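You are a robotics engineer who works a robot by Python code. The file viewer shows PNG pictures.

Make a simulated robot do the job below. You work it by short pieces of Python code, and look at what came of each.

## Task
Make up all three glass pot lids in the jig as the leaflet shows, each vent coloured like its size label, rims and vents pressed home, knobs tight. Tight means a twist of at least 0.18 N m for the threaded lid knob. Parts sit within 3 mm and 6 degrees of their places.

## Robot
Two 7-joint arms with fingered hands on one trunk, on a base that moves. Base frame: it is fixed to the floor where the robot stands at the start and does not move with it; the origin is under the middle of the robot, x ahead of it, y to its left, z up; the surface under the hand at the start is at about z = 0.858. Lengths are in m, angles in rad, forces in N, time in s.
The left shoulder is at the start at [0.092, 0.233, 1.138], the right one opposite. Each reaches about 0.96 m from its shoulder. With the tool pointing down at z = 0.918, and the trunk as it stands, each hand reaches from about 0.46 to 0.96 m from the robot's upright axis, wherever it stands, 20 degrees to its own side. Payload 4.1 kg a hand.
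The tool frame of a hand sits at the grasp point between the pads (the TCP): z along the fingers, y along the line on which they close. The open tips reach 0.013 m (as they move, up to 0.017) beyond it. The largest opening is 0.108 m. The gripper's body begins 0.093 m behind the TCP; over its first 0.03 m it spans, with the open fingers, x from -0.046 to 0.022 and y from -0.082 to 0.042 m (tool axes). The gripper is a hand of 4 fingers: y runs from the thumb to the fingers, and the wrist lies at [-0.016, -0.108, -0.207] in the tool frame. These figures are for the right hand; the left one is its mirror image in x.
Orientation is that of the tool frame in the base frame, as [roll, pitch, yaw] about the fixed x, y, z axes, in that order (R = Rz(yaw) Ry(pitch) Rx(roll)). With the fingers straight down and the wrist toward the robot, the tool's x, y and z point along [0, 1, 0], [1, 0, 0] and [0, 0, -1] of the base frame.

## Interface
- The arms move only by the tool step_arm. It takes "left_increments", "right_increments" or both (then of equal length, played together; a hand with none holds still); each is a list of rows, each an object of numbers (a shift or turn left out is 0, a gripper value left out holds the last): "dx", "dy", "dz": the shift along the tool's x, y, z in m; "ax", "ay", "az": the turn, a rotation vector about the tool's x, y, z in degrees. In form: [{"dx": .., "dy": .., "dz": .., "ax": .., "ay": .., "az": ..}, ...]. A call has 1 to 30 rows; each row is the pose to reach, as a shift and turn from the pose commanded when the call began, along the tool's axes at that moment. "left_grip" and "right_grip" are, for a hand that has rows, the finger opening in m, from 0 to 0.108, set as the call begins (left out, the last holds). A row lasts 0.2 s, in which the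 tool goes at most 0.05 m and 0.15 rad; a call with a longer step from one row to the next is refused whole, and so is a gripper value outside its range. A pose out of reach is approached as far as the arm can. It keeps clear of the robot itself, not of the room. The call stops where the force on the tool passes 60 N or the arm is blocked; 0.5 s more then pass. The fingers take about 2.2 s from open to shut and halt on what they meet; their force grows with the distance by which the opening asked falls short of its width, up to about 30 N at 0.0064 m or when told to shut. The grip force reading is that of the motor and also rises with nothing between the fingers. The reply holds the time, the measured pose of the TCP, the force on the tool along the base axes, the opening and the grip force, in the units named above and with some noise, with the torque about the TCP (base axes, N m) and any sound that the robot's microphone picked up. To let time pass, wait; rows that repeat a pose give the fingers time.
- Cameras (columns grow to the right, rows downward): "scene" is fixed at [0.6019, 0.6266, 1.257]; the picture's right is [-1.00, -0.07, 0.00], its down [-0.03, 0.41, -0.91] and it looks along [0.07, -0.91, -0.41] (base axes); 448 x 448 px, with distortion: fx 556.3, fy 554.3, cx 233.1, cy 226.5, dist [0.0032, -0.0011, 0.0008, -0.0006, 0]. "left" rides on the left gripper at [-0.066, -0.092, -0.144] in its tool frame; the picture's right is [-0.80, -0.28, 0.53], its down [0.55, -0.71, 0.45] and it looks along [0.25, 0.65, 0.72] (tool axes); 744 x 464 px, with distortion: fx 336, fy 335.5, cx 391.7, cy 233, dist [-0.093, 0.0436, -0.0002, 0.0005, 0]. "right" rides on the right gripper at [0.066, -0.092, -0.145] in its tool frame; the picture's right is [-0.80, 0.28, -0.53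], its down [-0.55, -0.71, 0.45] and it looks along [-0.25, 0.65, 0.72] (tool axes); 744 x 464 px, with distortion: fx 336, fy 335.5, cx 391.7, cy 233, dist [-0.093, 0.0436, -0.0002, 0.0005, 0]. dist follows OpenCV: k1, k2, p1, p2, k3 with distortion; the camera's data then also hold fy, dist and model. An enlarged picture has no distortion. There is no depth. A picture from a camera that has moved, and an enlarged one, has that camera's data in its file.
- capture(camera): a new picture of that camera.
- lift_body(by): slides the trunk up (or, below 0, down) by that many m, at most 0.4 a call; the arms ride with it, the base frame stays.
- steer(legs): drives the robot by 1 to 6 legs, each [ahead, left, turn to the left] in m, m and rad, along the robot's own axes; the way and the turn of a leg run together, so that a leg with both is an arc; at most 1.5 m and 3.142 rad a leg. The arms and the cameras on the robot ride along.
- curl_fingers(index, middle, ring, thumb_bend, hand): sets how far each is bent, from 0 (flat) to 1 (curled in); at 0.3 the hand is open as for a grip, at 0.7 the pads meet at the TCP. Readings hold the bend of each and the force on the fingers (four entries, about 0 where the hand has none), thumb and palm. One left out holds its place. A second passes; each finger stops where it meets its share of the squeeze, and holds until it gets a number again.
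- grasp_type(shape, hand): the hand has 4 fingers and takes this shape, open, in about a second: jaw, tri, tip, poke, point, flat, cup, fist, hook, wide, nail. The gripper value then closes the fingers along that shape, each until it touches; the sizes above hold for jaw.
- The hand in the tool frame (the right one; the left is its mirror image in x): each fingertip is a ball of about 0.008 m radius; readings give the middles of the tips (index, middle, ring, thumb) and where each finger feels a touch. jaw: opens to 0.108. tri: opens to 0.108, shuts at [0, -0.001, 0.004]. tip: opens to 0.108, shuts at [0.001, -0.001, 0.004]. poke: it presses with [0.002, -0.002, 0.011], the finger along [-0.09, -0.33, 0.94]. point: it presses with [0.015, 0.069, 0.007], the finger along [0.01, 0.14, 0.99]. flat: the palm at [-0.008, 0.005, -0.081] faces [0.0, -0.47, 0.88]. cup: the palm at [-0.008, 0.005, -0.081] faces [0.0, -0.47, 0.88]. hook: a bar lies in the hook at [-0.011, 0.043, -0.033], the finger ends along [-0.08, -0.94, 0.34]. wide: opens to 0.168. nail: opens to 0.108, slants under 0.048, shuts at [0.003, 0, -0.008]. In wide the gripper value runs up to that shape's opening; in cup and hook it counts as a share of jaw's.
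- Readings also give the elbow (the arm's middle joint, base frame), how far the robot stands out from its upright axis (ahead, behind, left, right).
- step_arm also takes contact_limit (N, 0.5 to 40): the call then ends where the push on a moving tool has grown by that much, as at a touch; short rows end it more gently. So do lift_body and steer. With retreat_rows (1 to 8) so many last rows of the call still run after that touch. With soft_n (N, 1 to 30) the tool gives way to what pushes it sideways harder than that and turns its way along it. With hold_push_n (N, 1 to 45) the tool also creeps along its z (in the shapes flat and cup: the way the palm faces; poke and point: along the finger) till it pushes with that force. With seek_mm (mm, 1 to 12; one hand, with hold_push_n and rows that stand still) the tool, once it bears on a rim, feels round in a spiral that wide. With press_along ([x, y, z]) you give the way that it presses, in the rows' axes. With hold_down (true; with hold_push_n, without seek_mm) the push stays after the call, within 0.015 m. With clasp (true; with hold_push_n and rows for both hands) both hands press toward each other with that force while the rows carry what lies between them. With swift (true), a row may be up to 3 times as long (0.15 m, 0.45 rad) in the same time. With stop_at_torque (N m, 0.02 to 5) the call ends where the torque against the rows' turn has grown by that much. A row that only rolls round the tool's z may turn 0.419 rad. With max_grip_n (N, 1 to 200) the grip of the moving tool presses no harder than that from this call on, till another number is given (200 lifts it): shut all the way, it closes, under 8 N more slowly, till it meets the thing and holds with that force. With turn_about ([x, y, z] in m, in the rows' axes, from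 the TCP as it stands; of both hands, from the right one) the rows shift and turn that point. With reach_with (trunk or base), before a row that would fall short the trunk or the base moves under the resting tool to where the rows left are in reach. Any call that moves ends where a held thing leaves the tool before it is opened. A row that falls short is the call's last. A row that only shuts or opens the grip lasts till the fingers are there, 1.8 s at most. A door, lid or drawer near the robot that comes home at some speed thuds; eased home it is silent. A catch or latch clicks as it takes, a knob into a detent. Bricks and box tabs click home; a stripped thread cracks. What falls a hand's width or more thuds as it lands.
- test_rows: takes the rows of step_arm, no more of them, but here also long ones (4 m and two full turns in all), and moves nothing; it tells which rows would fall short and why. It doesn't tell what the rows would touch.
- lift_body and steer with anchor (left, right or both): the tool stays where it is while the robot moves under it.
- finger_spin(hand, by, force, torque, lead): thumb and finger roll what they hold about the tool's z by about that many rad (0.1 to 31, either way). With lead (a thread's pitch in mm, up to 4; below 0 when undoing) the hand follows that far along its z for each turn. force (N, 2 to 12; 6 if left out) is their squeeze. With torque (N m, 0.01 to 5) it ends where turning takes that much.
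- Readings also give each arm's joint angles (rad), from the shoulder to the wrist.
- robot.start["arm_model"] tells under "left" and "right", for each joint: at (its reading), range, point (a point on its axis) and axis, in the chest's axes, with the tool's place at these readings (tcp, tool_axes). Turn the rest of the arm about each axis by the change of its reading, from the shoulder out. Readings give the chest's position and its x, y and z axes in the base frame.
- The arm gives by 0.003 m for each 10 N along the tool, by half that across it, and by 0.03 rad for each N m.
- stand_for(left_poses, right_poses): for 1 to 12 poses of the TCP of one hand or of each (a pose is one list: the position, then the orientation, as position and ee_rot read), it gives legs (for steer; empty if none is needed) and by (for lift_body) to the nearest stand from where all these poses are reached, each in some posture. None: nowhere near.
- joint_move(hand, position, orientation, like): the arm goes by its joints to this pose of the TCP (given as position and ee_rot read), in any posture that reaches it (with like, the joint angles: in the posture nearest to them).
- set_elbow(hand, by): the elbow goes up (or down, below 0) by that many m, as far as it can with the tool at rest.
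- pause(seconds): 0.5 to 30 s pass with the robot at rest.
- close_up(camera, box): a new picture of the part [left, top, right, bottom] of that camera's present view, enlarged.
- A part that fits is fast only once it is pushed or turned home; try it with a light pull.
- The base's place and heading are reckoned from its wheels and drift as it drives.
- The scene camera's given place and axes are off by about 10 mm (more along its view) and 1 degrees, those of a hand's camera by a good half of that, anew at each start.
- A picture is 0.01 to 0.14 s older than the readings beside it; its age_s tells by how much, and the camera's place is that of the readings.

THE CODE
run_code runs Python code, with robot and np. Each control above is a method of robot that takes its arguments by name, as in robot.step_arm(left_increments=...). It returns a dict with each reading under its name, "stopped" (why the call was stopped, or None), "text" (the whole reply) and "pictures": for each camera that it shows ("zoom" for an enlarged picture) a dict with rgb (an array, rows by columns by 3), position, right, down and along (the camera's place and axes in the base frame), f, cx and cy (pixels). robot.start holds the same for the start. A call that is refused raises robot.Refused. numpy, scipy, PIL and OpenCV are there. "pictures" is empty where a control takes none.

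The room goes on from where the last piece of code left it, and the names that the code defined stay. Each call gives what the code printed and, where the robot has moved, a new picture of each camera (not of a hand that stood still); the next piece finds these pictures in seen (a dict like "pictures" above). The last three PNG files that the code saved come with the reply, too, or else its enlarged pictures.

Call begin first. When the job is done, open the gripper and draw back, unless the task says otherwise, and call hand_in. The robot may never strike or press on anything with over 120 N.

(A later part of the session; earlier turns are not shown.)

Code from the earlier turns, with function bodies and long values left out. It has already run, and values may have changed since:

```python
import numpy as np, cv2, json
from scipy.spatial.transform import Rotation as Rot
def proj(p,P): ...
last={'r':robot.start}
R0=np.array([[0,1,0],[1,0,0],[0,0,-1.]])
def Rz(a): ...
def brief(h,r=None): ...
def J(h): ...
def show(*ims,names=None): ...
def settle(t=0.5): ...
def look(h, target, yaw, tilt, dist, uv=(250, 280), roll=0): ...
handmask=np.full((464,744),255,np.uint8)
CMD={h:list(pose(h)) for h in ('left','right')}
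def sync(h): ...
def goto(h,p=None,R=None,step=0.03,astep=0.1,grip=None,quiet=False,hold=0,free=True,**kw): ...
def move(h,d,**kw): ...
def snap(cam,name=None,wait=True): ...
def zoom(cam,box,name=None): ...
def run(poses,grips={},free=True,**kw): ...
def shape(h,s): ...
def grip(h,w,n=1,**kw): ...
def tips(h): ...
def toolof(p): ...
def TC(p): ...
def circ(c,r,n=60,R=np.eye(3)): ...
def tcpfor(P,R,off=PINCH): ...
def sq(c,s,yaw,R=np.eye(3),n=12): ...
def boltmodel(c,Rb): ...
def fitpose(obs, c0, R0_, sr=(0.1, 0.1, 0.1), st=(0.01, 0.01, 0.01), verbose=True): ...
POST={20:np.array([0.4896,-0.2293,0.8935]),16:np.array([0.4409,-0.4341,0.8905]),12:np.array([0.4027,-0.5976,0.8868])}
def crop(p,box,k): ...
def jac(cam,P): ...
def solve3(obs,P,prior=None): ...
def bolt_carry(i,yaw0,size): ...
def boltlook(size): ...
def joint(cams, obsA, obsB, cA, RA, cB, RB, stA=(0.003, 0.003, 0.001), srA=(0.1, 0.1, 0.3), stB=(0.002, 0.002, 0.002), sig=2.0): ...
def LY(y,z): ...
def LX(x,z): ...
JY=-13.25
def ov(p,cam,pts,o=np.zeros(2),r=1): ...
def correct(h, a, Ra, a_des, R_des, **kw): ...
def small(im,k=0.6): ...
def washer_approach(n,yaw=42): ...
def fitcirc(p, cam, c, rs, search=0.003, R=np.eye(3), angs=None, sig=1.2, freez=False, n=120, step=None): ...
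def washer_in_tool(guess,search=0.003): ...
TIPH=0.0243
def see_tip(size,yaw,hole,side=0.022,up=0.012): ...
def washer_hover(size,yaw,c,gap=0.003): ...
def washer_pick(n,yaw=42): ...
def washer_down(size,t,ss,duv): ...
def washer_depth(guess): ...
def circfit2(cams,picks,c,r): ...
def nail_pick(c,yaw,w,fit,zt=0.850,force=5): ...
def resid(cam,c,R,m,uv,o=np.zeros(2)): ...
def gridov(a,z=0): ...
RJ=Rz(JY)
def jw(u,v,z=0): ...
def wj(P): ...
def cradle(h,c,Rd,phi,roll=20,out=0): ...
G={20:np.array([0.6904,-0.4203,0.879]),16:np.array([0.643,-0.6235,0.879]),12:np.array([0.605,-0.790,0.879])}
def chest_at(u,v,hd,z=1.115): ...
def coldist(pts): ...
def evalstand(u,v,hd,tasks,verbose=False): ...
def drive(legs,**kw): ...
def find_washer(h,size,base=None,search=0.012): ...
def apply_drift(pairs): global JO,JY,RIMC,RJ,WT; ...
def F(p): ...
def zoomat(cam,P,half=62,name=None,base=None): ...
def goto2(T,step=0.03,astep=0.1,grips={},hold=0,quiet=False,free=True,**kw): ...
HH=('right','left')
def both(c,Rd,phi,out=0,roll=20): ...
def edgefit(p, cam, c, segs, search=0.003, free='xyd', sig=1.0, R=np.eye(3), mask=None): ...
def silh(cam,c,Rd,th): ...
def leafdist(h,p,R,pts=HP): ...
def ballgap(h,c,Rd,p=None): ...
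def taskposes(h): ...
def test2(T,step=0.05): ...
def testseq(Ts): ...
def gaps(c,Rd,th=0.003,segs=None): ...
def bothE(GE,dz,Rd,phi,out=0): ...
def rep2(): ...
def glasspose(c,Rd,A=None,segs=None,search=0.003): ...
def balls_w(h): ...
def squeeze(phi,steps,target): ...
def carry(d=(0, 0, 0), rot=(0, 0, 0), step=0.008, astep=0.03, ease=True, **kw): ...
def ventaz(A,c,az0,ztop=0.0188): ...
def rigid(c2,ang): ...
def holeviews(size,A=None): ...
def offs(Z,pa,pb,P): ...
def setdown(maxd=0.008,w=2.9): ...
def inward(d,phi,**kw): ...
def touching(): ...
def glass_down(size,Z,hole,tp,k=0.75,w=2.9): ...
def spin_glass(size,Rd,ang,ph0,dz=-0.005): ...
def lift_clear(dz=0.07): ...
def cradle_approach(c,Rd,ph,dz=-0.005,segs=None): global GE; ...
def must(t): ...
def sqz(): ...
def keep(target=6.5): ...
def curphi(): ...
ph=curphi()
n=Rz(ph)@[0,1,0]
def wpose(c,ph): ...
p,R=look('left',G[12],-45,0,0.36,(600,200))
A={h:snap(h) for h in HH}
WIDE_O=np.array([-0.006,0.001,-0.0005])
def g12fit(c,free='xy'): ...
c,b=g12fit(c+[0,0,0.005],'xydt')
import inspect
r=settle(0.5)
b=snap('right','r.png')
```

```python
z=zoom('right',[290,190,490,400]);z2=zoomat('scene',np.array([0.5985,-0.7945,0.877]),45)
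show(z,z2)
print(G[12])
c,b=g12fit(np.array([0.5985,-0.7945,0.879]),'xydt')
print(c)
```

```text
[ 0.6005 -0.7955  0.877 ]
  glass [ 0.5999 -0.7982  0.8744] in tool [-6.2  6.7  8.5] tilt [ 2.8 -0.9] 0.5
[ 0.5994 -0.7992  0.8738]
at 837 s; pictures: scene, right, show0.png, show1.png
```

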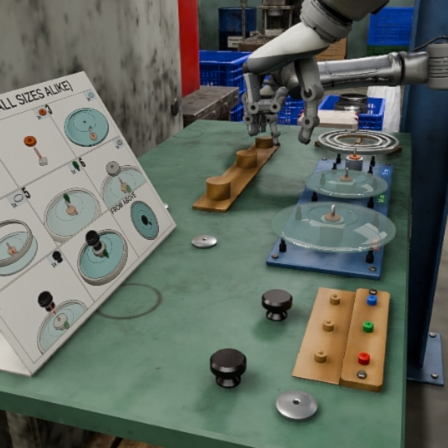

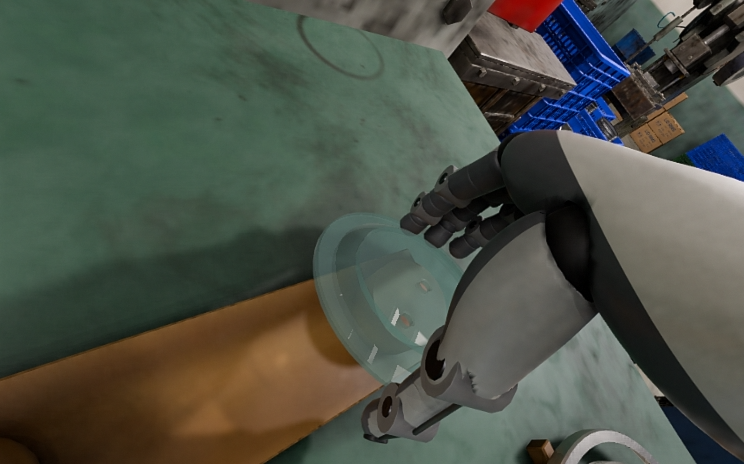

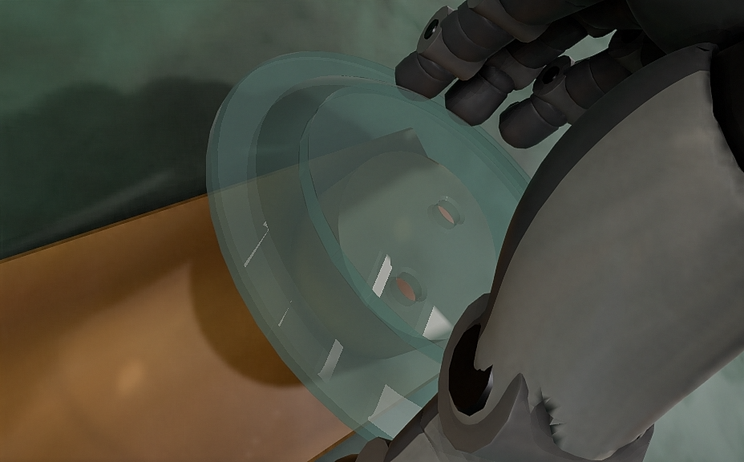

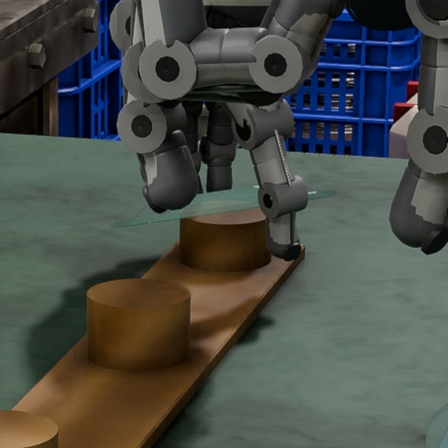

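```python
for w in (0.118,0.124,0.132,0.15):
    grip('right',w,n=2);settle();brief('right');print(last['r'].get('right_touch'), (tips('right')*1000).round(1).tolist())
sync('right')
z=zoom('right',[290,190,490,400]);show(z)
```

```text
right t 838.9 pos [0.603, -0.7883, 0.883] rpy [179.9   0.2  26.1] F [0.46, -0.27, 0.66] T [-0.04, 0.02, 0.0] w 0.1183 gf 0.1 ff [0.0, 0.5, 0.0, 0.0, 0.1, 0.0] stop None
[None, [-0.0099, 0.0643, 0.008], None, None] [[8.7, 66.7, 1.3], [-9.8, 66.5, 2.6], [-28.2, 67.4, -2.8], [-8.1, -66.0, -0.8]]
right t 840.3 pos [0.6003, -0.7889, 0.8822] rpy [179.9   0.2  26. ] F [0.16, -0.26, 0.08] T [-0.03, 0.0, -0.01] w 0.1256 gf 0.0 ff [0.0, 0.6, 0.0, 0.0, 0.0, 0.0] stop None
[None, [-0.0093, 0.0645, 0.0035], None, None] [[9.0, 68.6, -1.3], [-9.8, 69.9, -1.1], [-28.3, 69.7, -5.4], [-7.9, -68.6, -2.3]]
right t 841.5 pos [0.6002, -0.7888, 0.8821] rpy [180.    0.2  26. ] F [0.02, 0.16, 0.07] T [-0.02, -0.02, 0.01] w 0.1317 gf 0.0 ff [0.1, 0.0, 0.0, 0.1, 0.1, 0.0] stop None
None [[9.8, 73.3, -3.8], [-9.9, 73.6, -3.1], [-28.2, 73.9, -6.7], [-8.6, -72.6, -4.0]]
right t 843.1 pos [0.6002, -0.7889, 0.8821] rpy [180.    0.2  26. ] F [0.01, -0.3, 0.02] T [0.03, -0.03, 0.01] w 0.1504 gf 0.1 ff [0.0, 0.0, 0.0, 0.0, 0.0, 0.0] stop None
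None [[8.7, 82.3, -11.2], [-10.1, 81.7, -9.7], [-28.6, 82.8, -14.3], [-10.6, -82.0, -11.0]]
at 843 s; pictures: scene, right, show0.png
```

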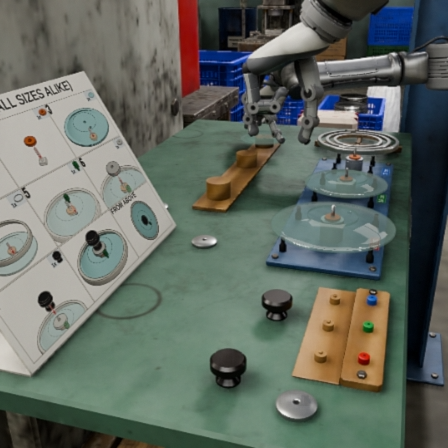

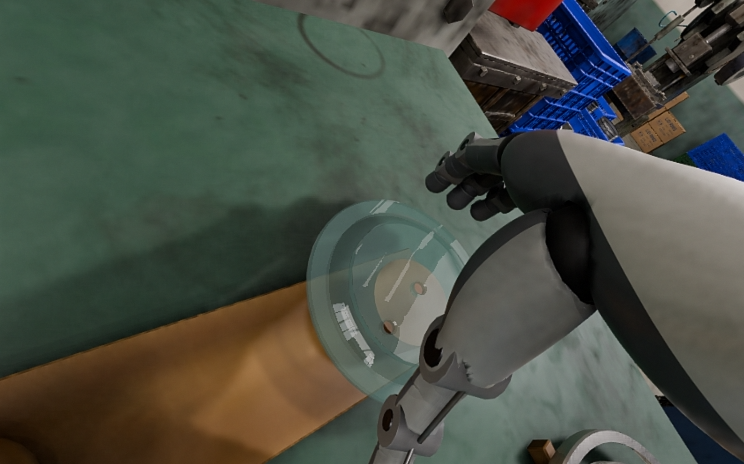

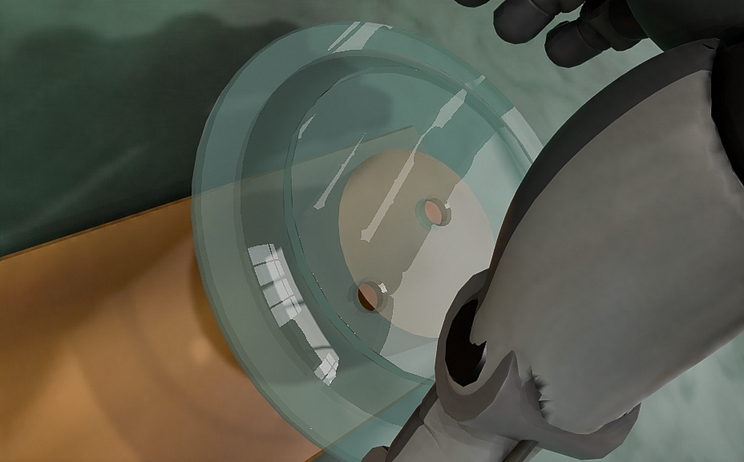

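```python
goto('right',CMD['right'][0]+[0,0,0.0],Rz(JY-50)@R0,quiet=True)
c,b=g12fit(np.array([0.5985,-0.7945,0.877]),'xy');print(c)
c2,b=g12fit(c,'xydt');print(c2)
A={'right':b}
az=ventaz(A,c,110,ztop=0.0108);print(az)
show(ov(b,F(b),circ(c,0.06,60),r=0.7))
```

```text
glass [ 0.6004 -0.7996  0.877 ] in tool [-5.   9.3  4.8] tilt [0. 0.] 0.98
[ 0.5998 -0.7995  0.8773]
  glass [ 0.6014 -0.8023  0.8719] in tool [-5.3 12.2  9.9] tilt [-0.8  0. ] 1.0
[ 0.6008 -0.8022  0.8723]
right [ 0.6006 -0.7975  0.8881] 0.0303 111.2 0.77 0.92
111.16175065590217
at 844 s; pictures: scene, show0.png
```

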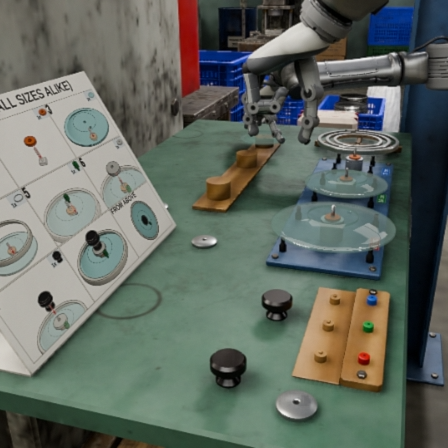

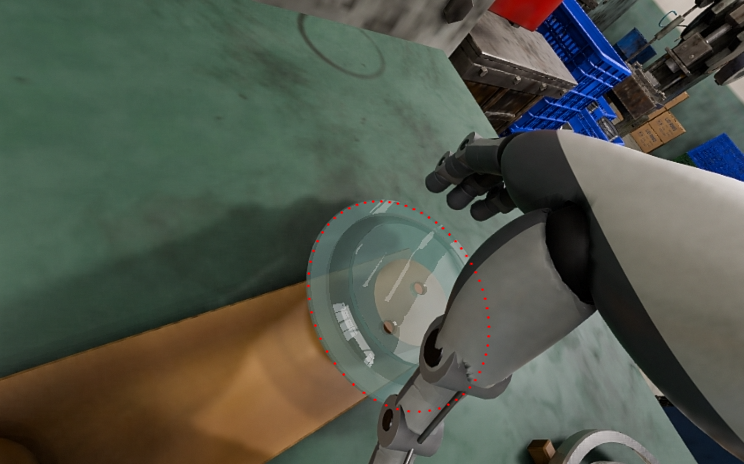

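```python
G[12]=np.array([0.6000,-0.7982,0.877])
WIDE_O=np.array([-0.008,0.0,-0.007])
T=wpose(G[12],-50);print(T['right'][0]-CMD['right'][0])
goto('right',T['right'][0]+[0,0,0.012],T['right'][1],step=0.004,quiet=True)
goto('right',*T['right'],step=0.003,contact_limit=2)
c,b=g12fit(G[12],'xy')
for w in (0.134,0.126):
    grip('right',w,n=2,max_grip_n=4);settle();brief('right');print(last['r'].get('right_touch'), (tips('right')*1000).round(1).tolist())
z=zoom('right',[270,170,510,464]);show(z)
```

```text
[ 0.007  -0.0058 -0.0121]
right t 846.4 pos [0.6096, -0.7956, 0.869] rpy [179.9   0.2  26.1] F [-0.8, 0.0, -0.2] T [0.01, -0.02, -0.02] w 0.1504 gf 0.1 ff [0.1, 0.0, 0.1, 0.0, 0.1, 0.0] stop None
  glass [ 0.6025 -0.7997  0.877 ] in tool [-7.9  1.  -8. ] tilt [0. 0.] 0.96
right t 848.9 pos [0.6097, -0.7954, 0.8692] rpy [179.9   0.2  26.1] F [-0.09, -0.12, 0.17] T [-0.01, 0.01, 0.03] w 0.1338 gf 0.1 ff [0.0, 0.0, 0.0, 0.0, 0.1, 0.0] stop None
None [[7.9, 74.5, -4.6], [-8.4, 75.2, -3.4], [-28.0, 74.9, -8.8], [-9.3, -74.1, -4.3]]
right t 850.9 pos [0.6097, -0.7954, 0.8692] rpy [179.9   0.2  26.1] F [0.23, 0.1, 0.16] T [0.02, -0.02, -0.03] w 0.1258 gf 0.0 ff [0.1, 0.1, 0.0, 0.1, 0.0, 0.0] stop None
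None [[7.9, 71.0, -2.0], [-9.0, 70.6, -1.0], [-28.0, 71.7, -4.5], [-7.9, -70.1, -4.0]]
at 851 s; pictures: scene, right, show0.png
```

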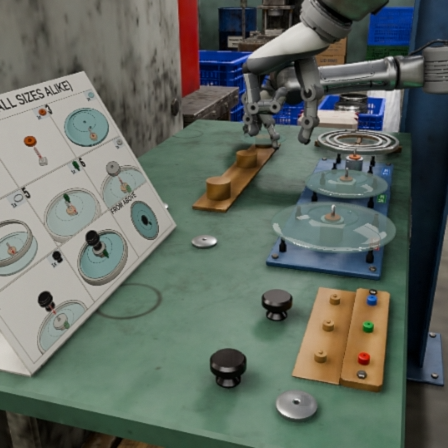

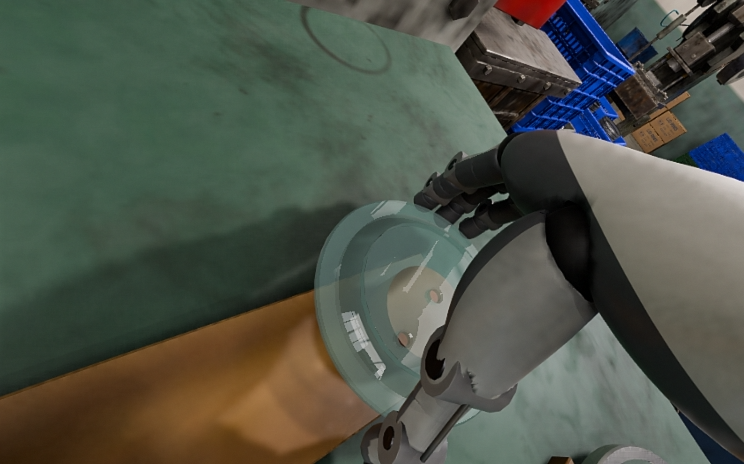

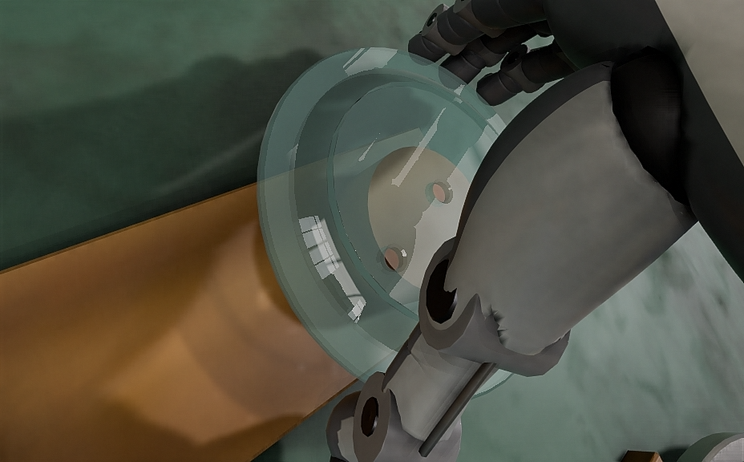

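```python
def rept(h='right'):
    r=last['r'];t=r.get(h+'_touch');T=tips(h)*1000
    print('  F',r.get(h+'_mean force'),'w',r[h+'_gripper_width'],'gf',r[h+'_gripper_force'],'ff',r[h+'_finger forces'])
    for k,n in enumerate(('index','middle','ring','thumb')):
        if t is not None and t[k] is not None: print('    ',n,'tip',T[k].round(1),'touch',(np.array(t[k])*1000).round(1),'rel',(np.array(t[k])*1000-T[k]).round(1))
grip('right',0.09,n=3,max_grip_n=4);settle(1.0);rept()
c,b=g12fit(G[12],'xy');c,b=g12fit(G[12],'xydt')
z=zoom('right',[270,170,510,464]);show(z)
```

```text
F [0.28, -0.52, 1.24] w 0.1231 gf 3.8 ff [3.5, 0.1, 0.7, 0.0, 3.0, 0.0]
     index tip [ 8.1 62.5  3.7] touch [ 8.4 52.1 -9.1] rel [  0.3 -10.4 -12.8]
     ring tip [-28.3  56.2   0.2] touch [-25.9  51.9  -6.4] rel [ 2.4 -4.3 -6.6]
     thumb tip [ -8.8 -73.   -2.8] touch [ -8.6 -63.8  -8.8] rel [ 0.2  9.2 -6. ]
  glass [ 0.6002 -0.7961  0.877 ] in tool [-8.5 -3.2 -7.7] tilt [0. 0.] 0.85
  glass [ 0.6004 -0.7972  0.8747] in tool [-8.8 -2.1 -5.4] tilt [ 0.5 -0.1] 0.93
at 855 s; pictures: scene, show0.png
```

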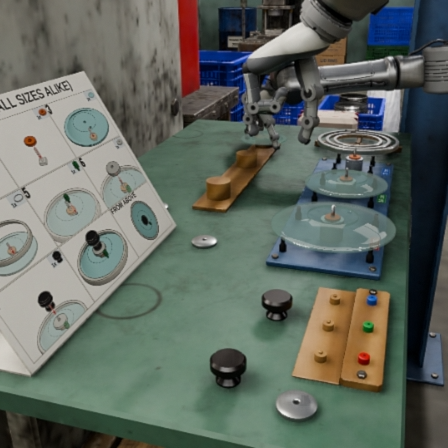

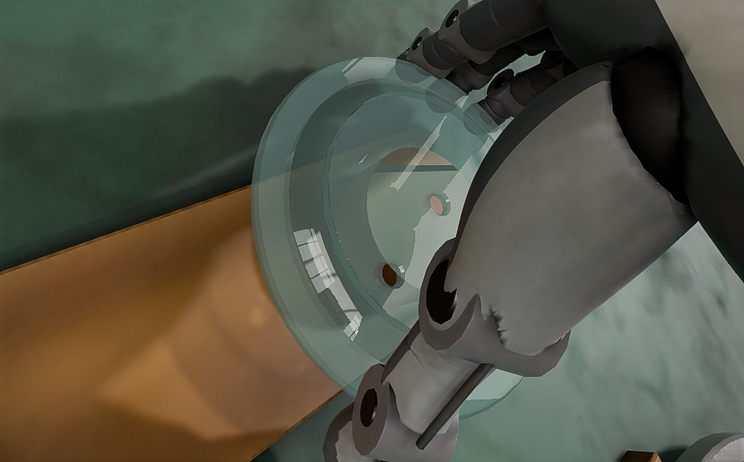

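```python
grip('right',0.09,n=3,max_grip_n=6);settle(1.0);rept()
move('right',[0,0,0.006],step=0.002,quiet=True,free=False);settle(1.0);rept()
c,b=g12fit(G[12]+[0,0,0.004],'xydt')
settle(2.0);rept()
c,b=g12fit(G[12]+[0,0,0.004],'xydt')
z=zoom('right',[270,170,510,464]);z2=zoomat('scene',G[12],45);show(z,z2)
```

```text
F [0.77, -0.38, 1.39] w 0.1145 gf 6.1 ff [5.4, 0.0, 1.2, 0.0, 5.5, 0.0]
     index tip [ 9.4 61.9  3.5] touch [ 7.9 53.  -8.4] rel [ -1.5  -8.9 -11.9]
     ring tip [-28.3  56.2   0.2] touch [-26.3  51.6  -5.1] rel [ 2.  -4.6 -5.3]
     thumb tip [ -8.6 -72.5  -4.1] touch [ -7.8 -64.2 -10.4] rel [ 0.8  8.3 -6.3]
  F [-0.07, 0.07, -1.01] w 0.1148 gf 6.5 ff [4.2, 0.4, 1.1, 0.0, 5.8, 0.1]
     index tip [ 9.2 60.7  4.6] touch [ 8.3 51.6 -4.3] rel [-0.9 -9.1 -8.9]
     middle tip [-9.5 59.2  4.5] touch [-8.7 54.  -2.6] rel [ 0.8 -5.2 -7.1]
     ring tip [-27.2  55.6  -0.4] touch [-26.1  52.7  -5.6] rel [ 1.1 -2.9 -5.2]
     thumb tip [ -8.9 -71.7  -4.1] touch [ -8.1 -64.7  -9.9] rel [ 0.8  7.  -5.8]
  glass [ 0.5988 -0.7973  0.8802] in tool [-9.2 -2.4 -5.2] tilt [7.  4.1] 0.85
  F [-0.12, -0.16, -1.16] w 0.1139 gf 6.4 ff [3.0, 0.5, 1.4, 0.0, 4.8, 0.0]
     index tip [ 9.2 60.7  4.6] touch [ 8.1 52.5 -3.2] rel [-1.1 -8.2 -7.8]
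     middle tip [-9.6 59.   4.3] touch [-8.6 53.8 -3.2] rel [ 1.  -5.2 -7.5]
     ring tip [-26.6  55.2  -0.3] touch [-25.2  51.7  -4.6] rel [ 1.4 -3.5 -4.3]
     thumb tip [ -8.9 -72.3  -3.1] touch [ -8.  -64.2  -8.6] rel [ 0.9  8.1 -5.5]
  glass [ 0.5991 -0.7975  0.8796] in tool [-9.  -2.2 -4.6] tilt [7.3 3.1] 0.89
at 862 s; pictures: scene, right, show0.png, show1.png
```

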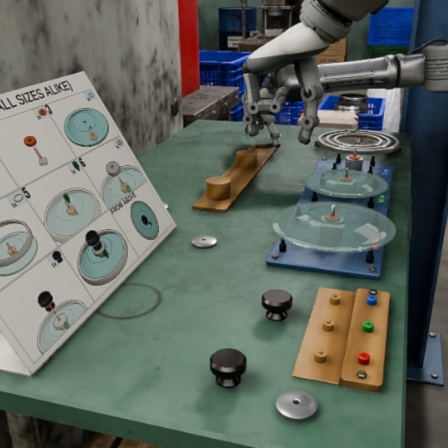

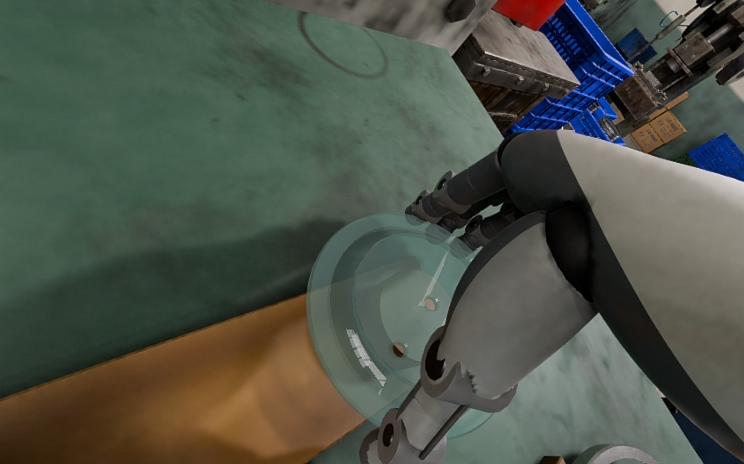

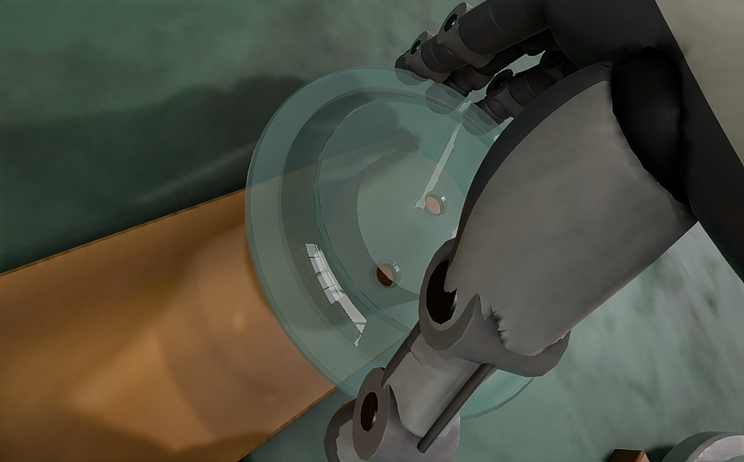

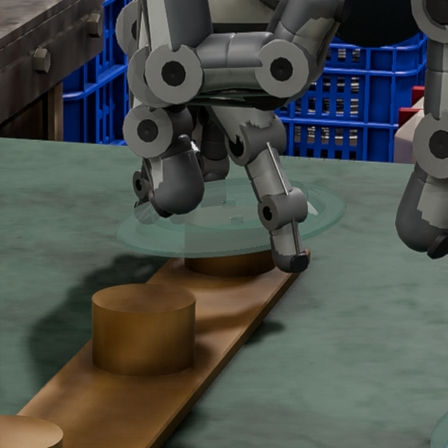

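```python
def g12pose(c,RR0=np.eye(3),search=0.003):
    b=snap('right');cam=F(b)
    uv=proj(cam,c+circ(np.zeros(3),0.06,120)@RR0.T);ok=np.array([0<=u<744 and 0<=v<464 and handmask[int(v),int(u)]>0 for u,v in uv])
    segs=[(r,dz,np.array([x for x in an if ok[int(x//3)%120]])) for r,dz,an in silh(cam,c,0.06,0.003)]
    cc,RR,sc=edgefit(b,cam,c,segs,free='xydt',search=search,R=RR0);P,Rr=toolof(b)
    print('  glass',cc,'in tool',(Rr.T@(cc-P)*1000).round(1),'tilt',np.degrees(RJ.T@RR[:,2])[:2].round(1),round(sc,2));return cc+CMD['right'][0]-P,RR,b
def turn1(h,c,rv,d=(0,0,0),**kw):
    Rr=Rot.from_rotvec(np.radians(rv)).as_matrix();p,R=CMD[h];n=int(max(1,np.ceil(np.linalg.norm(rv)/1.7),np.ceil(np.linalg.norm(d)/kw.pop('step',0.006))))
    c=np.array(c,float);d=np.array(d,float)
    P=[]
    for t in np.arange(1,n+1)/n:
        Q=Rot.from_rotvec(np.radians(rv)*t).as_matrix();P.append((c+d*t+Q@(p-c),Q@R))
    for k in range(0,n,30):
        r=run({h:P[k:k+30]},free=False,**kw)
        if r['stopped'] or 'out of reach' in r['text']: print('!!',r['stopped']);break
    return r
def level_rv(n): 
    ax=np.cross(n,[0,0,1.]);return np.degrees(np.arcsin(np.linalg.norm(ax)))*ax/np.linalg.norm(ax)
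move('right',[0,0,0.010],step=0.002,quiet=True,free=False);settle(1.0);rept()
n=RJ@np.array([np.sin(np.radians(7.2)),np.sin(np.radians(3.5)),0.99]);n/=np.linalg.norm(n)
c=np.array([0.599,-0.7975,0.890])
turn1('right',c,level_rv(n));settle(1.0);rept()
c,RR,b=g12pose(c)
z=zoom('right',[270,170,510,464]);z2=zoomat('scene',G[12],45);show(z,z2,ov(b,F(b),c+circ(np.zeros(3),0.06,60)@RR.T,r=0.6))
```

```text
F [0.1, 0.3, -1.05] w 0.1129 gf 6.1 ff [2.4, 1.1, 1.1, 0.1, 4.8, 0.1]
     index tip [ 9.2 60.7  4.6] touch [ 8.2 53.3 -5.5] rel [ -1.   -7.4 -10.1]
     middle tip [-9.5 58.5  4.7] touch [-8.1 55.  -3.2] rel [ 1.4 -3.5 -7.9]
     ring tip [-27.7  55.7   0.5] touch [-27.   52.1  -4.3] rel [ 0.7 -3.6 -4.8]
     thumb tip [ -8.9 -72.3  -3.1] touch [ -8.1 -63.4  -9. ] rel [ 0.8  8.9 -5.9]
  F [-0.1, 0.06, -0.66] w 0.1149 gf 5.6 ff [2.5, 1.0, 0.8, 0.0, 4.1, 0.0]
     index tip [ 9.2 60.7  4.6] touch [ 8.2 53.2 -4.2] rel [-1.  -7.5 -8.8]
     middle tip [-9.5 58.5  4.7] touch [-8.3 55.8 -4.2] rel [ 1.2 -2.7 -8.9]
     ring tip [-27.6  56.5   1.3] touch [-25.3  52.   -4.9] rel [ 2.3 -4.5 -6.2]
     thumb tip [ -8.7 -71.   -3.9] touch [ -7.2 -63.9  -8.9] rel [ 1.5  7.1 -5. ]
  glass [ 0.5988 -0.7988  0.8919] in tool [-9.3 -1.2 -6. ] tilt [-3.9 -1.2] 0.97
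at 868 s; pictures: scene, right, show0.png, show1.png, show2.png
```

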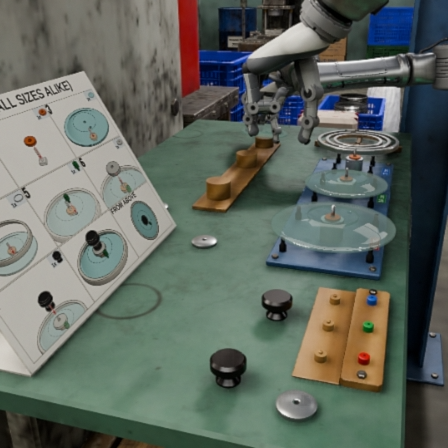

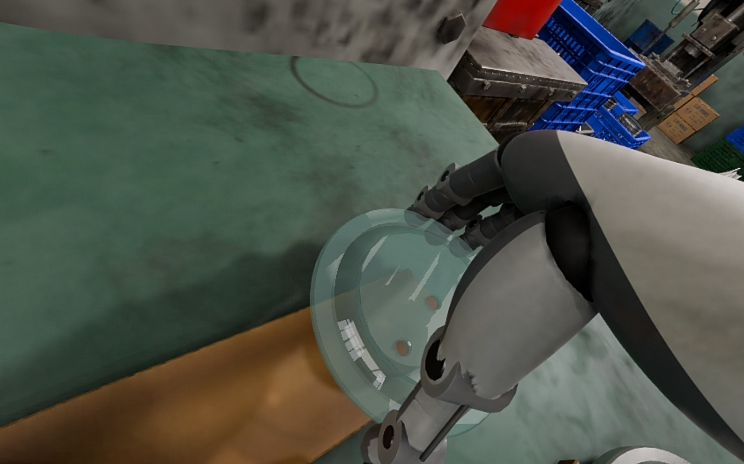

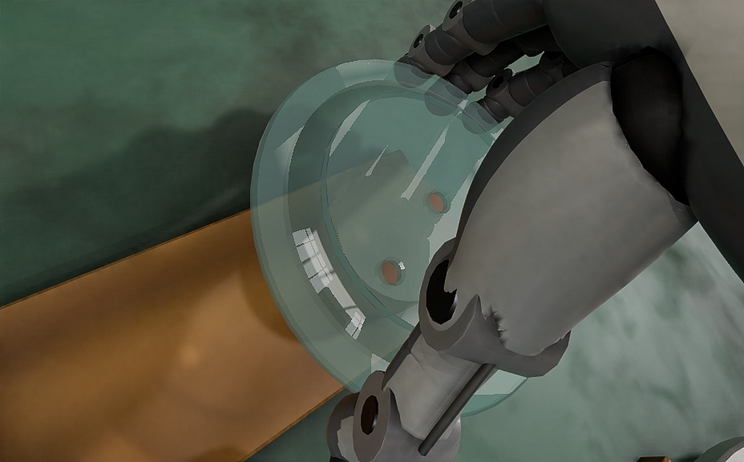

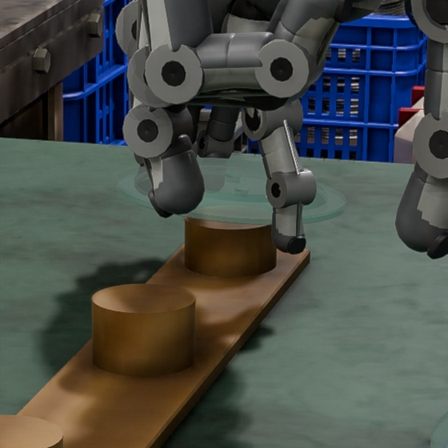

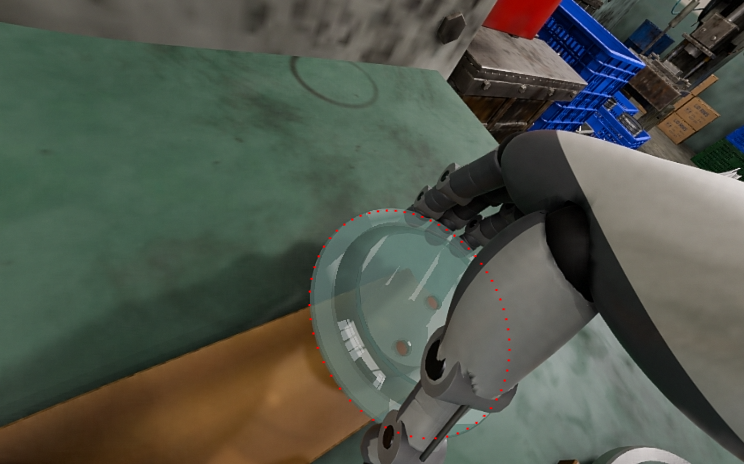

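```python
turn1('right',c,level_rv(RR[:,2]));settle(0.5)
c,RR,b=g12pose(c)
Q=Rz(55);p,R=CMD['right'];must(testseq([{'right':(c+Rz(a)@(p-c),Rz(a)@R)} for a in (15,30,45,55)]))
turn1('right',c,[0,0,55]);settle(0.5);rept()
c,RR,b=g12pose(c)
z=zoom('right',[270,170,510,464]);show(z,ov(b,F(b),c+circ(np.zeros(3),0.06,60)@RR.T,r=0.6))
```

```text
glass [ 0.5995 -0.7987  0.8908] in tool [-9.3 -1.2 -5.1] tilt [ 0.3 -0.4] 0.98
(4, 'every row is in reach')
  F [-0.18, 0.24, -0.87] w 0.1119 gf 6.3 ff [4.2, 2.6, 1.5, 0.1, 8.3, 0.0]
     index tip [ 8.6 60.1  4. ] touch [ 8.2 52.8 -5.9] rel [-0.4 -7.3 -9.9]
     middle tip [-9.5 57.1  4.5] touch [-9.1 56.1 -5.8] rel [  0.4  -1.  -10.3]
     ring tip [-28.2  57.2   0.4] touch [-26.3  52.3  -6. ] rel [ 1.9 -4.9 -6.4]
     thumb tip [ -8.1 -69.4  -3.5] touch [ -7.9 -63.9  -8.2] rel [ 0.2  5.5 -4.7]
  glass [ 0.598  -0.7983  0.892 ] in tool [-8.8 -2.  -6.5] tilt [1.3 0.1] 1.07
at 878 s; pictures: scene, right, show0.png, show1.png
```

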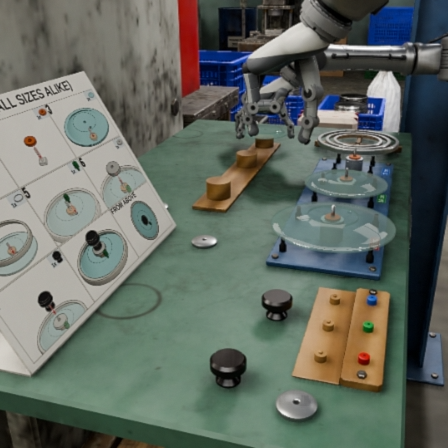

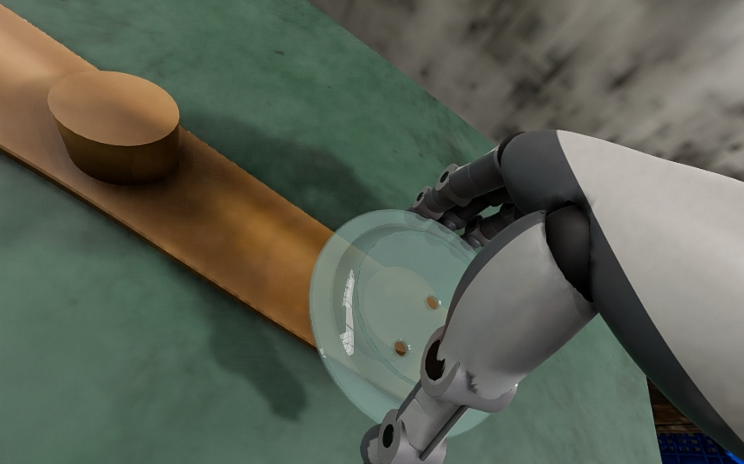

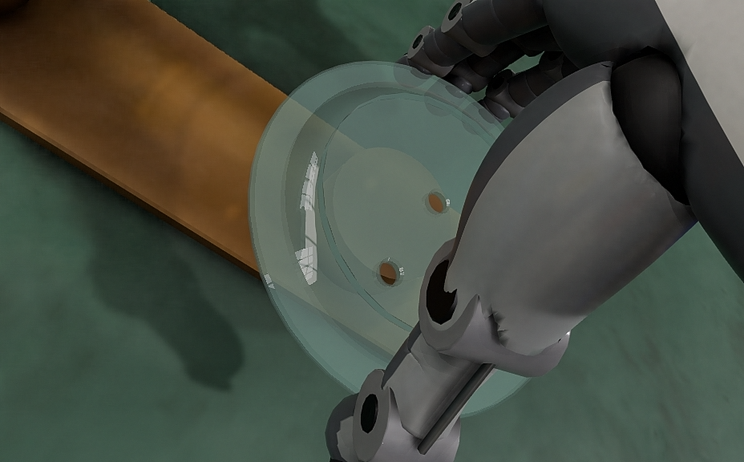

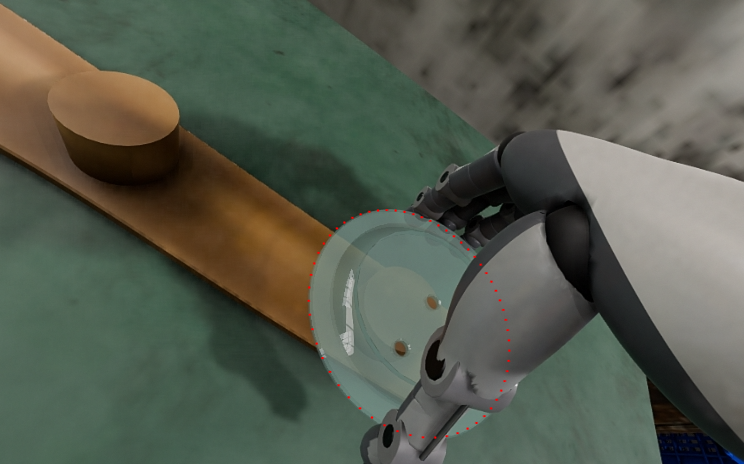

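```python
z0=CMD['right'][0][2]
r=move('right',[0.001,0.001,-0.020],step=0.001,contact_limit=1.3,free=False);settle(0.5);rept();print('down',z0-CMD['right'][0][2])
for w in (0.126,0.135,0.15):
    grip('right',w,n=2);
settle();rept();brief('right')
c,RR,b=g12pose(np.array([0.599,-0.7975,0.876]))
az=ventaz({'right':b},c,166,ztop=0.0108)
z=zoom('right',[270,170,510,464]);show(z)
```

```text
! ["stopped in row 19 (right hand): the force on the tool changed by as much as was asked; the commanded pose now lies on the row's line, as far along as the tool got"]
right t 882.7 pos [0.6033, -0.7892, 0.8714] rpy [179.5  -4.1  81.1] F [0.2, 0.2, 0.7] T [-0.01, -0.01, -0.02] w 0.1119 gf 6.1 ff [4.3, 2.4, 1.5, 0.0, 8.3, 0.0] stop stopped in row 19 (right hand): the force on the tool changed by as much as was asked; the commanded pose now lies on the row's line, as far along as the tool got
  F [-0.01, 0.22, 0.33] w 0.1119 gf 5.6 ff [4.2, 2.4, 1.7, 0.0, 8.3, 0.0]
     index tip [ 8.6 60.1  4. ] touch [ 8.3 52.5 -7.3] rel [ -0.3  -7.6 -11.3]
     middle tip [-9.5 57.1  4.5] touch [-8.6 54.9 -5.3] rel [ 0.9 -2.2 -9.8]
     ring tip [-27.   57.6   1.1] touch [-26.1  52.4  -6.1] rel [ 0.9 -5.2 -7.2]
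     thumb tip [ -8.1 -69.4  -3.5] touch [ -7.3 -64.   -8.7] rel [ 0.8  5.4 -5.2]
down 0.014921605550847539
  F [0.27, -0.03, 0.07] w 0.1494 gf 0.1 ff [0.0, 0.1, 0.0, 0.0, 0.0, 0.0]
right t 887.4 pos [0.6033, -0.7893, 0.8714] rpy [179.5  -4.1  81.1] F [0.27, -0.03, 0.07] T [-0.01, -0.01, 0.0] w 0.1494 gf 0.1 ff [0.0, 0.1, 0.0, 0.0, 0.0, 0.0] stop None
  glass [ 0.6005 -0.7985  0.8767] in tool [-9.  -1.3 -6.5] tilt [ 0.6 -0.2] 1.1
right [ 0.599  -0.7976  0.888 ] 0.0309 167.6 0.86 1.12
at 888 s; pictures: scene, right, show0.png
```

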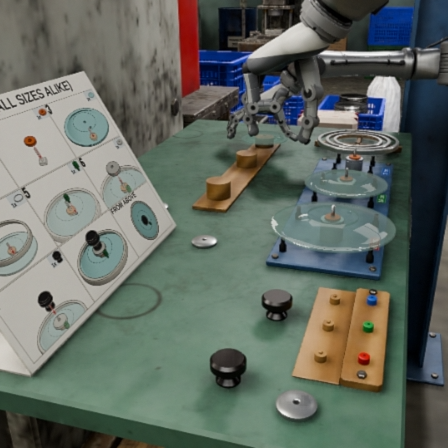

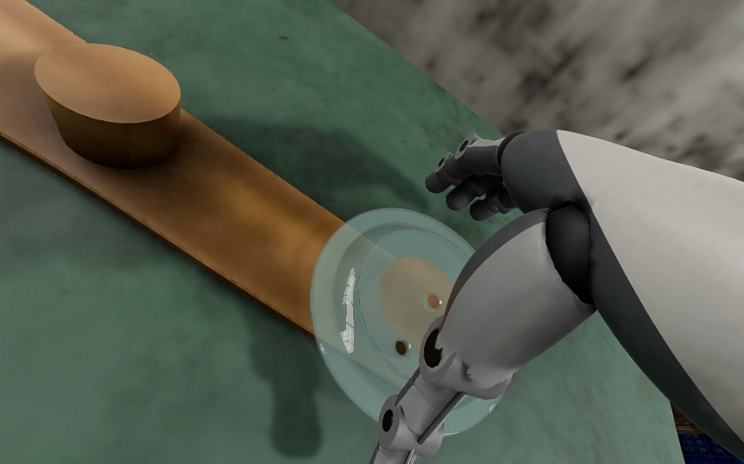

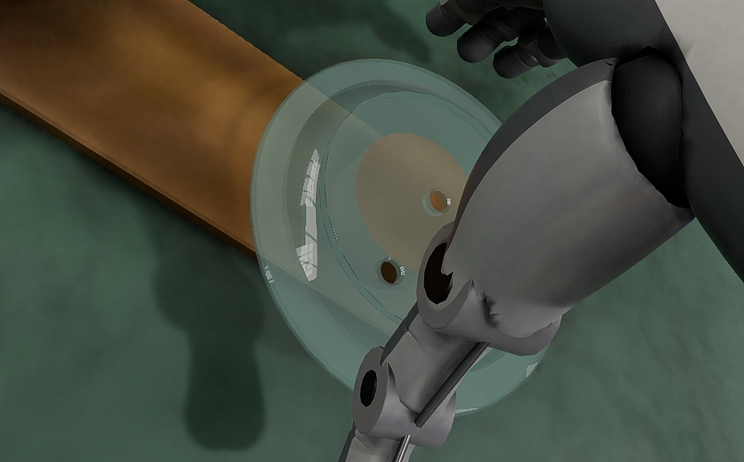

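```python
cg=c.copy();cg[2]=0.877
turn1('right',cg,[0,0,-55]);settle()
c,RR,b=g12pose(cg)
grip('right',0.128,n=2,max_grip_n=4);grip('right',0.09,n=3,max_grip_n=4);settle(0.5);grip('right',0.09,n=3,max_grip_n=6);settle(0.5);rept()
move('right',[0,0,0.015],step=0.002,quiet=True,free=False);settle(1.5);rept()
c,RR,b=g12pose(cg+[0,0,0.014])
az=ventaz({'right':b},c,167,ztop=0.0108)
z=zoom('right',[270,170,510,464]);show(z)
```

```text
glass [ 0.5994 -0.7989  0.876 ] in tool [-10.4  -0.6  -5.2] tilt [ 0.6 -0.4] 1.05
  ! ['stopped in row 2 (right hand): the held thing left the tool; the commanded pose is now the measured one']
  F [0.25, 0.41, 0.67] w 0.1154 gf 5.7 ff [5.3, 3.2, 1.9, 0.0, 10.1, 0.0]
     index tip [ 8.8 61.8  3.5] touch [ 7.6 54.  -6.3] rel [-1.2 -7.8 -9.8]
     middle tip [-9.2 59.7  3.9] touch [-10.1  58.5  -4. ] rel [-0.9 -1.2 -7.9]
     ring tip [-28.   61.7  -0.1] touch [-26.8  56.3  -5.7] rel [ 1.2 -5.4 -5.6]
     thumb tip [ -7.9 -67.6  -2.1] touch [ -8.4 -61.6  -8.4] rel [-0.5  6.  -6.3]
  F [0.09, 0.16, -1.13] w 0.1153 gf 5.8 ff [5.2, 3.7, 1.7, 0.0, 9.9, 0.1]
     index tip [ 8.8 61.8  3.5] touch [ 6.8 53.7 -3.8] rel [-2.  -8.1 -7.3]
     middle tip [-9.2 59.7  3.9] touch [-8.6 57.3 -2.7] rel [ 0.6 -2.4 -6.6]
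     ring tip [-27.4  60.9  -0.5] touch [-26.9  56.   -6.3] rel [ 0.5 -4.9 -5.8]
     thumb tip [ -7.9 -68.8  -3.1] touch [ -8.2 -62.2  -7.3] rel [-0.3  6.6 -4.2]
  glass [ 0.5978 -0.8004  0.8897] in tool [-12.6   0.5  -4.8] tilt [4.4 1.6] 0.99
right [ 0.595  -0.7987  0.9012] 0.0304 150.1 0.72 0.91
at 906 s; pictures: scene, right, show0.png
```

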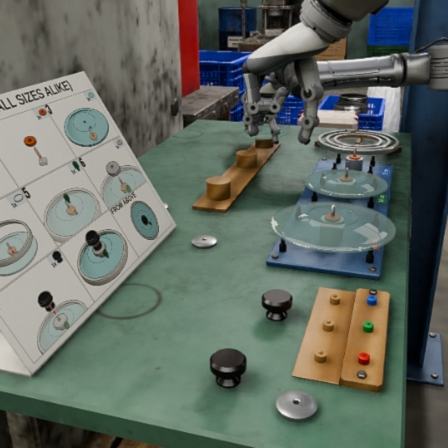

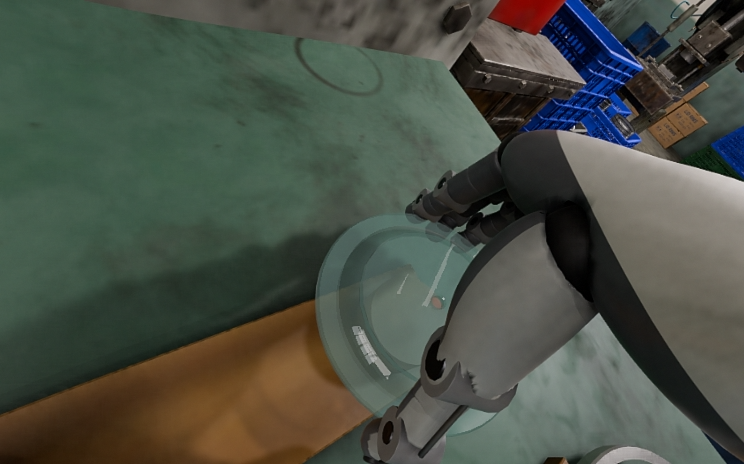

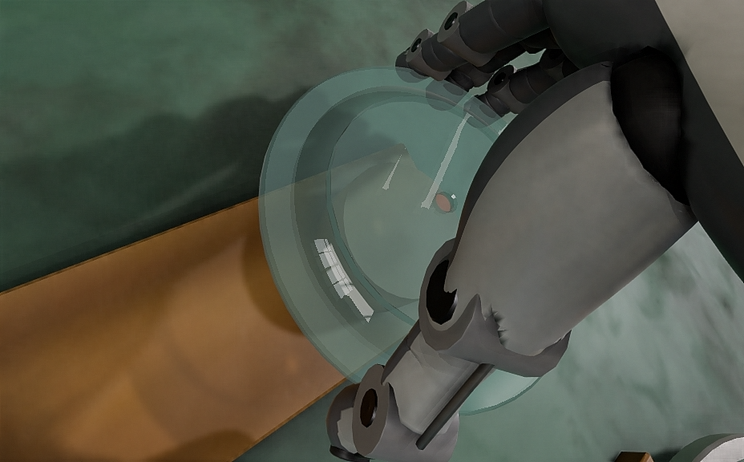

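```python
turn1('right',c,level_rv(RR[:,2]));settle(0.5)
c,RR,b=g12pose(c)
p,R=CMD['right'];tgt=POST[12]+[0,0,0.065]
c1=c+[0,0,0.06]
must(testseq([{'right':(p+[0,0,0.06],R)},{'right':(c1+Rz(52.4)@(p-c),Rz(52.4)@R)},{'right':(tgt+Rz(52.4)@(p-c),Rz(52.4)@R)},{'right':(tgt-[0,0,0.07]+Rz(52.4)@(p-c),Rz(52.4)@R)}]))
move('right',[0,0,0.06],step=0.006,quiet=True,free=False)
turn1('right',c1,[0,0,52.4]);settle();rept()
turn1('right',c1,[0,0,0],d=tgt-c1,step=0.008);settle();rept()
c,RR,b=g12pose(tgt)
print(J('right'),last['r']['right_elbow'],wj(last['r']['right_elbow']))
```

```text
glass [ 0.5972 -0.7999  0.8893] in tool [-12.6   0.4  -4.4] tilt [0.5 0.4] 1.01
(10, 'every row is in reach')
  F [0.42, -0.07, -1.02] w 0.1144 gf 5.3 ff [4.9, 4.1, 1.9, 0.0, 10.5, 0.1]
     index tip [10.1 61.9  3.7] touch [ 7.6 53.5 -3.7] rel [-2.5 -8.4 -7.4]
     middle tip [-8.9 60.   3.9] touch [-8.9 57.  -3.1] rel [ 0. -3. -7.]
     ring tip [-27.5  61.4   1. ] touch [-25.5  56.2  -6.9] rel [ 2.  -5.2 -7.9]
     thumb tip [ -7.9 -67.6  -2.2] touch [ -9.4 -61.9  -7. ] rel [-1.5  5.7 -4.8]
  F [0.01, 0.17, -0.97] w 0.1157 gf 5.8 ff [7.1, 4.0, 1.2, 0.0, 12.0, 0.1]
     index tip [ 8.8 60.7  4. ] touch [ 6.7 54.1 -1.6] rel [-2.1 -6.6 -5.6]
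     middle tip [-9.  60.3  5.6] touch [-8.8 56.1 -2.6] rel [ 0.2 -4.2 -8.2]
     ring tip [-26.8  59.9   1. ] touch [-26.9  55.4  -6.9] rel [-0.1 -4.5 -7.9]
     thumb tip [ -7.9 -67.6  -2.2] touch [ -8.5 -61.2  -7. ] rel [-0.6  6.4 -4.8]
  glass [ 0.3969 -0.6031  0.9517] in tool [-13.8  -0.6  -3.9] tilt [0.7 2.6] 0.99
[ 1.14   1.019 -0.986  2.217  0.979 -1.262  1.178] [0.0018, -0.8076, 1.0772] [-0.335  -0.4656  1.0772]
at 928 s; pictures: scene, right
```

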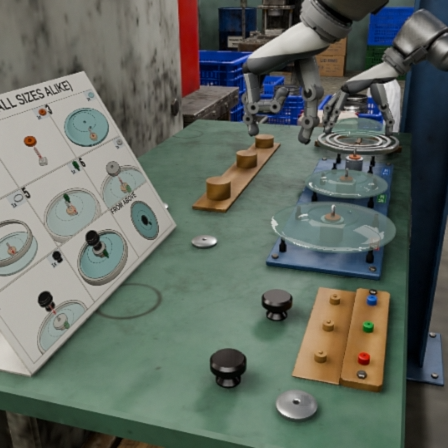

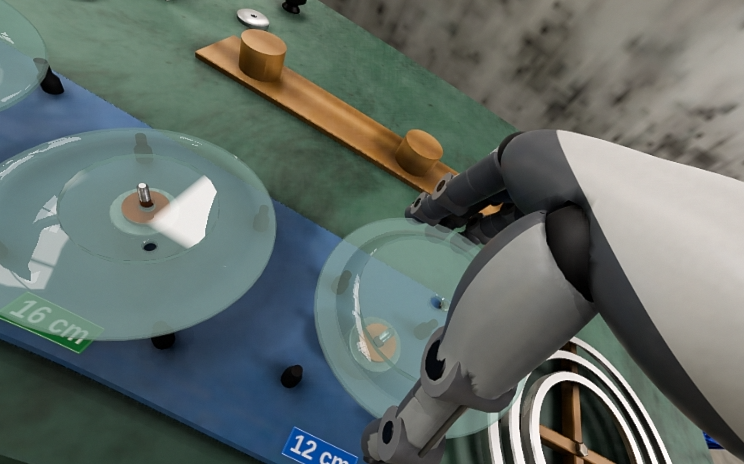

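```python
tip=POST[12]+[0,0,TIPH]
# hole bottom is 0.0068 above the edge's middle
want=tip+[0,0,0.004-0.0068]
turn1('right',c,level_rv(RR[:,2]),d=want+[0,0,0.008]-c,step=0.005);settle(0.5)
c,RR,b=g12pose(want+[0,0,0.008])
turn1('right',c,level_rv(RR[:,2]),d=want-c,step=0.003);settle(0.5)
c,RR,b=g12pose(want);rept()
z=zoomat('right',tip+[0,0,0.003],62,base=b);cam=F(z);off=CMD['right'][0]-toolof(z)[0]
hc,s1=fitcirc(z,cam,c-off+[0,0,0.0108],[(0.0046,0),(0.0037,-0.004)],0.003,sig=1.0,n=40)
print(hc+off,s1,tip)
im=ov(z,cam,circ(hc,0.0046,16),r=0.7)
show(crop(z,(172,31,572,431),2),im)
```

```text
glass [ 0.3979 -0.6008  0.9167] in tool [-13.8  -0.5  -4.3] tilt [-0.3  1.3] 1.03
  glass [ 0.3974 -0.601   0.9105] in tool [-13.3  -0.3  -6.5] tilt [-1.3  3.7] 1.13
  F [0.09, -0.18, -0.86] w 0.1154 gf 5.9 ff [6.7, 4.3, 1.5, 0.0, 11.9, 0.0]
     index tip [ 8.8 60.7  4. ] touch [ 7.5 54.5 -2.6] rel [-1.3 -6.2 -6.6]
     middle tip [-8.8 60.   3.5] touch [-8.8 56.3 -3. ] rel [ 0.  -3.7 -6.5]
     ring tip [-27.   59.4   1. ] touch [-25.4  56.   -7.9] rel [ 1.6 -3.4 -8.9]
     thumb tip [ -8.1 -67.8  -2.2] touch [ -7.8 -61.9  -6.8] rel [ 0.3  5.9 -4.6]
[ 0.3989 -0.6009  0.9216] 0.4713088870048523 [ 0.3978 -0.6003  0.9113]
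at 933 s; pictures: scene, right, show0.png, show1.png
```

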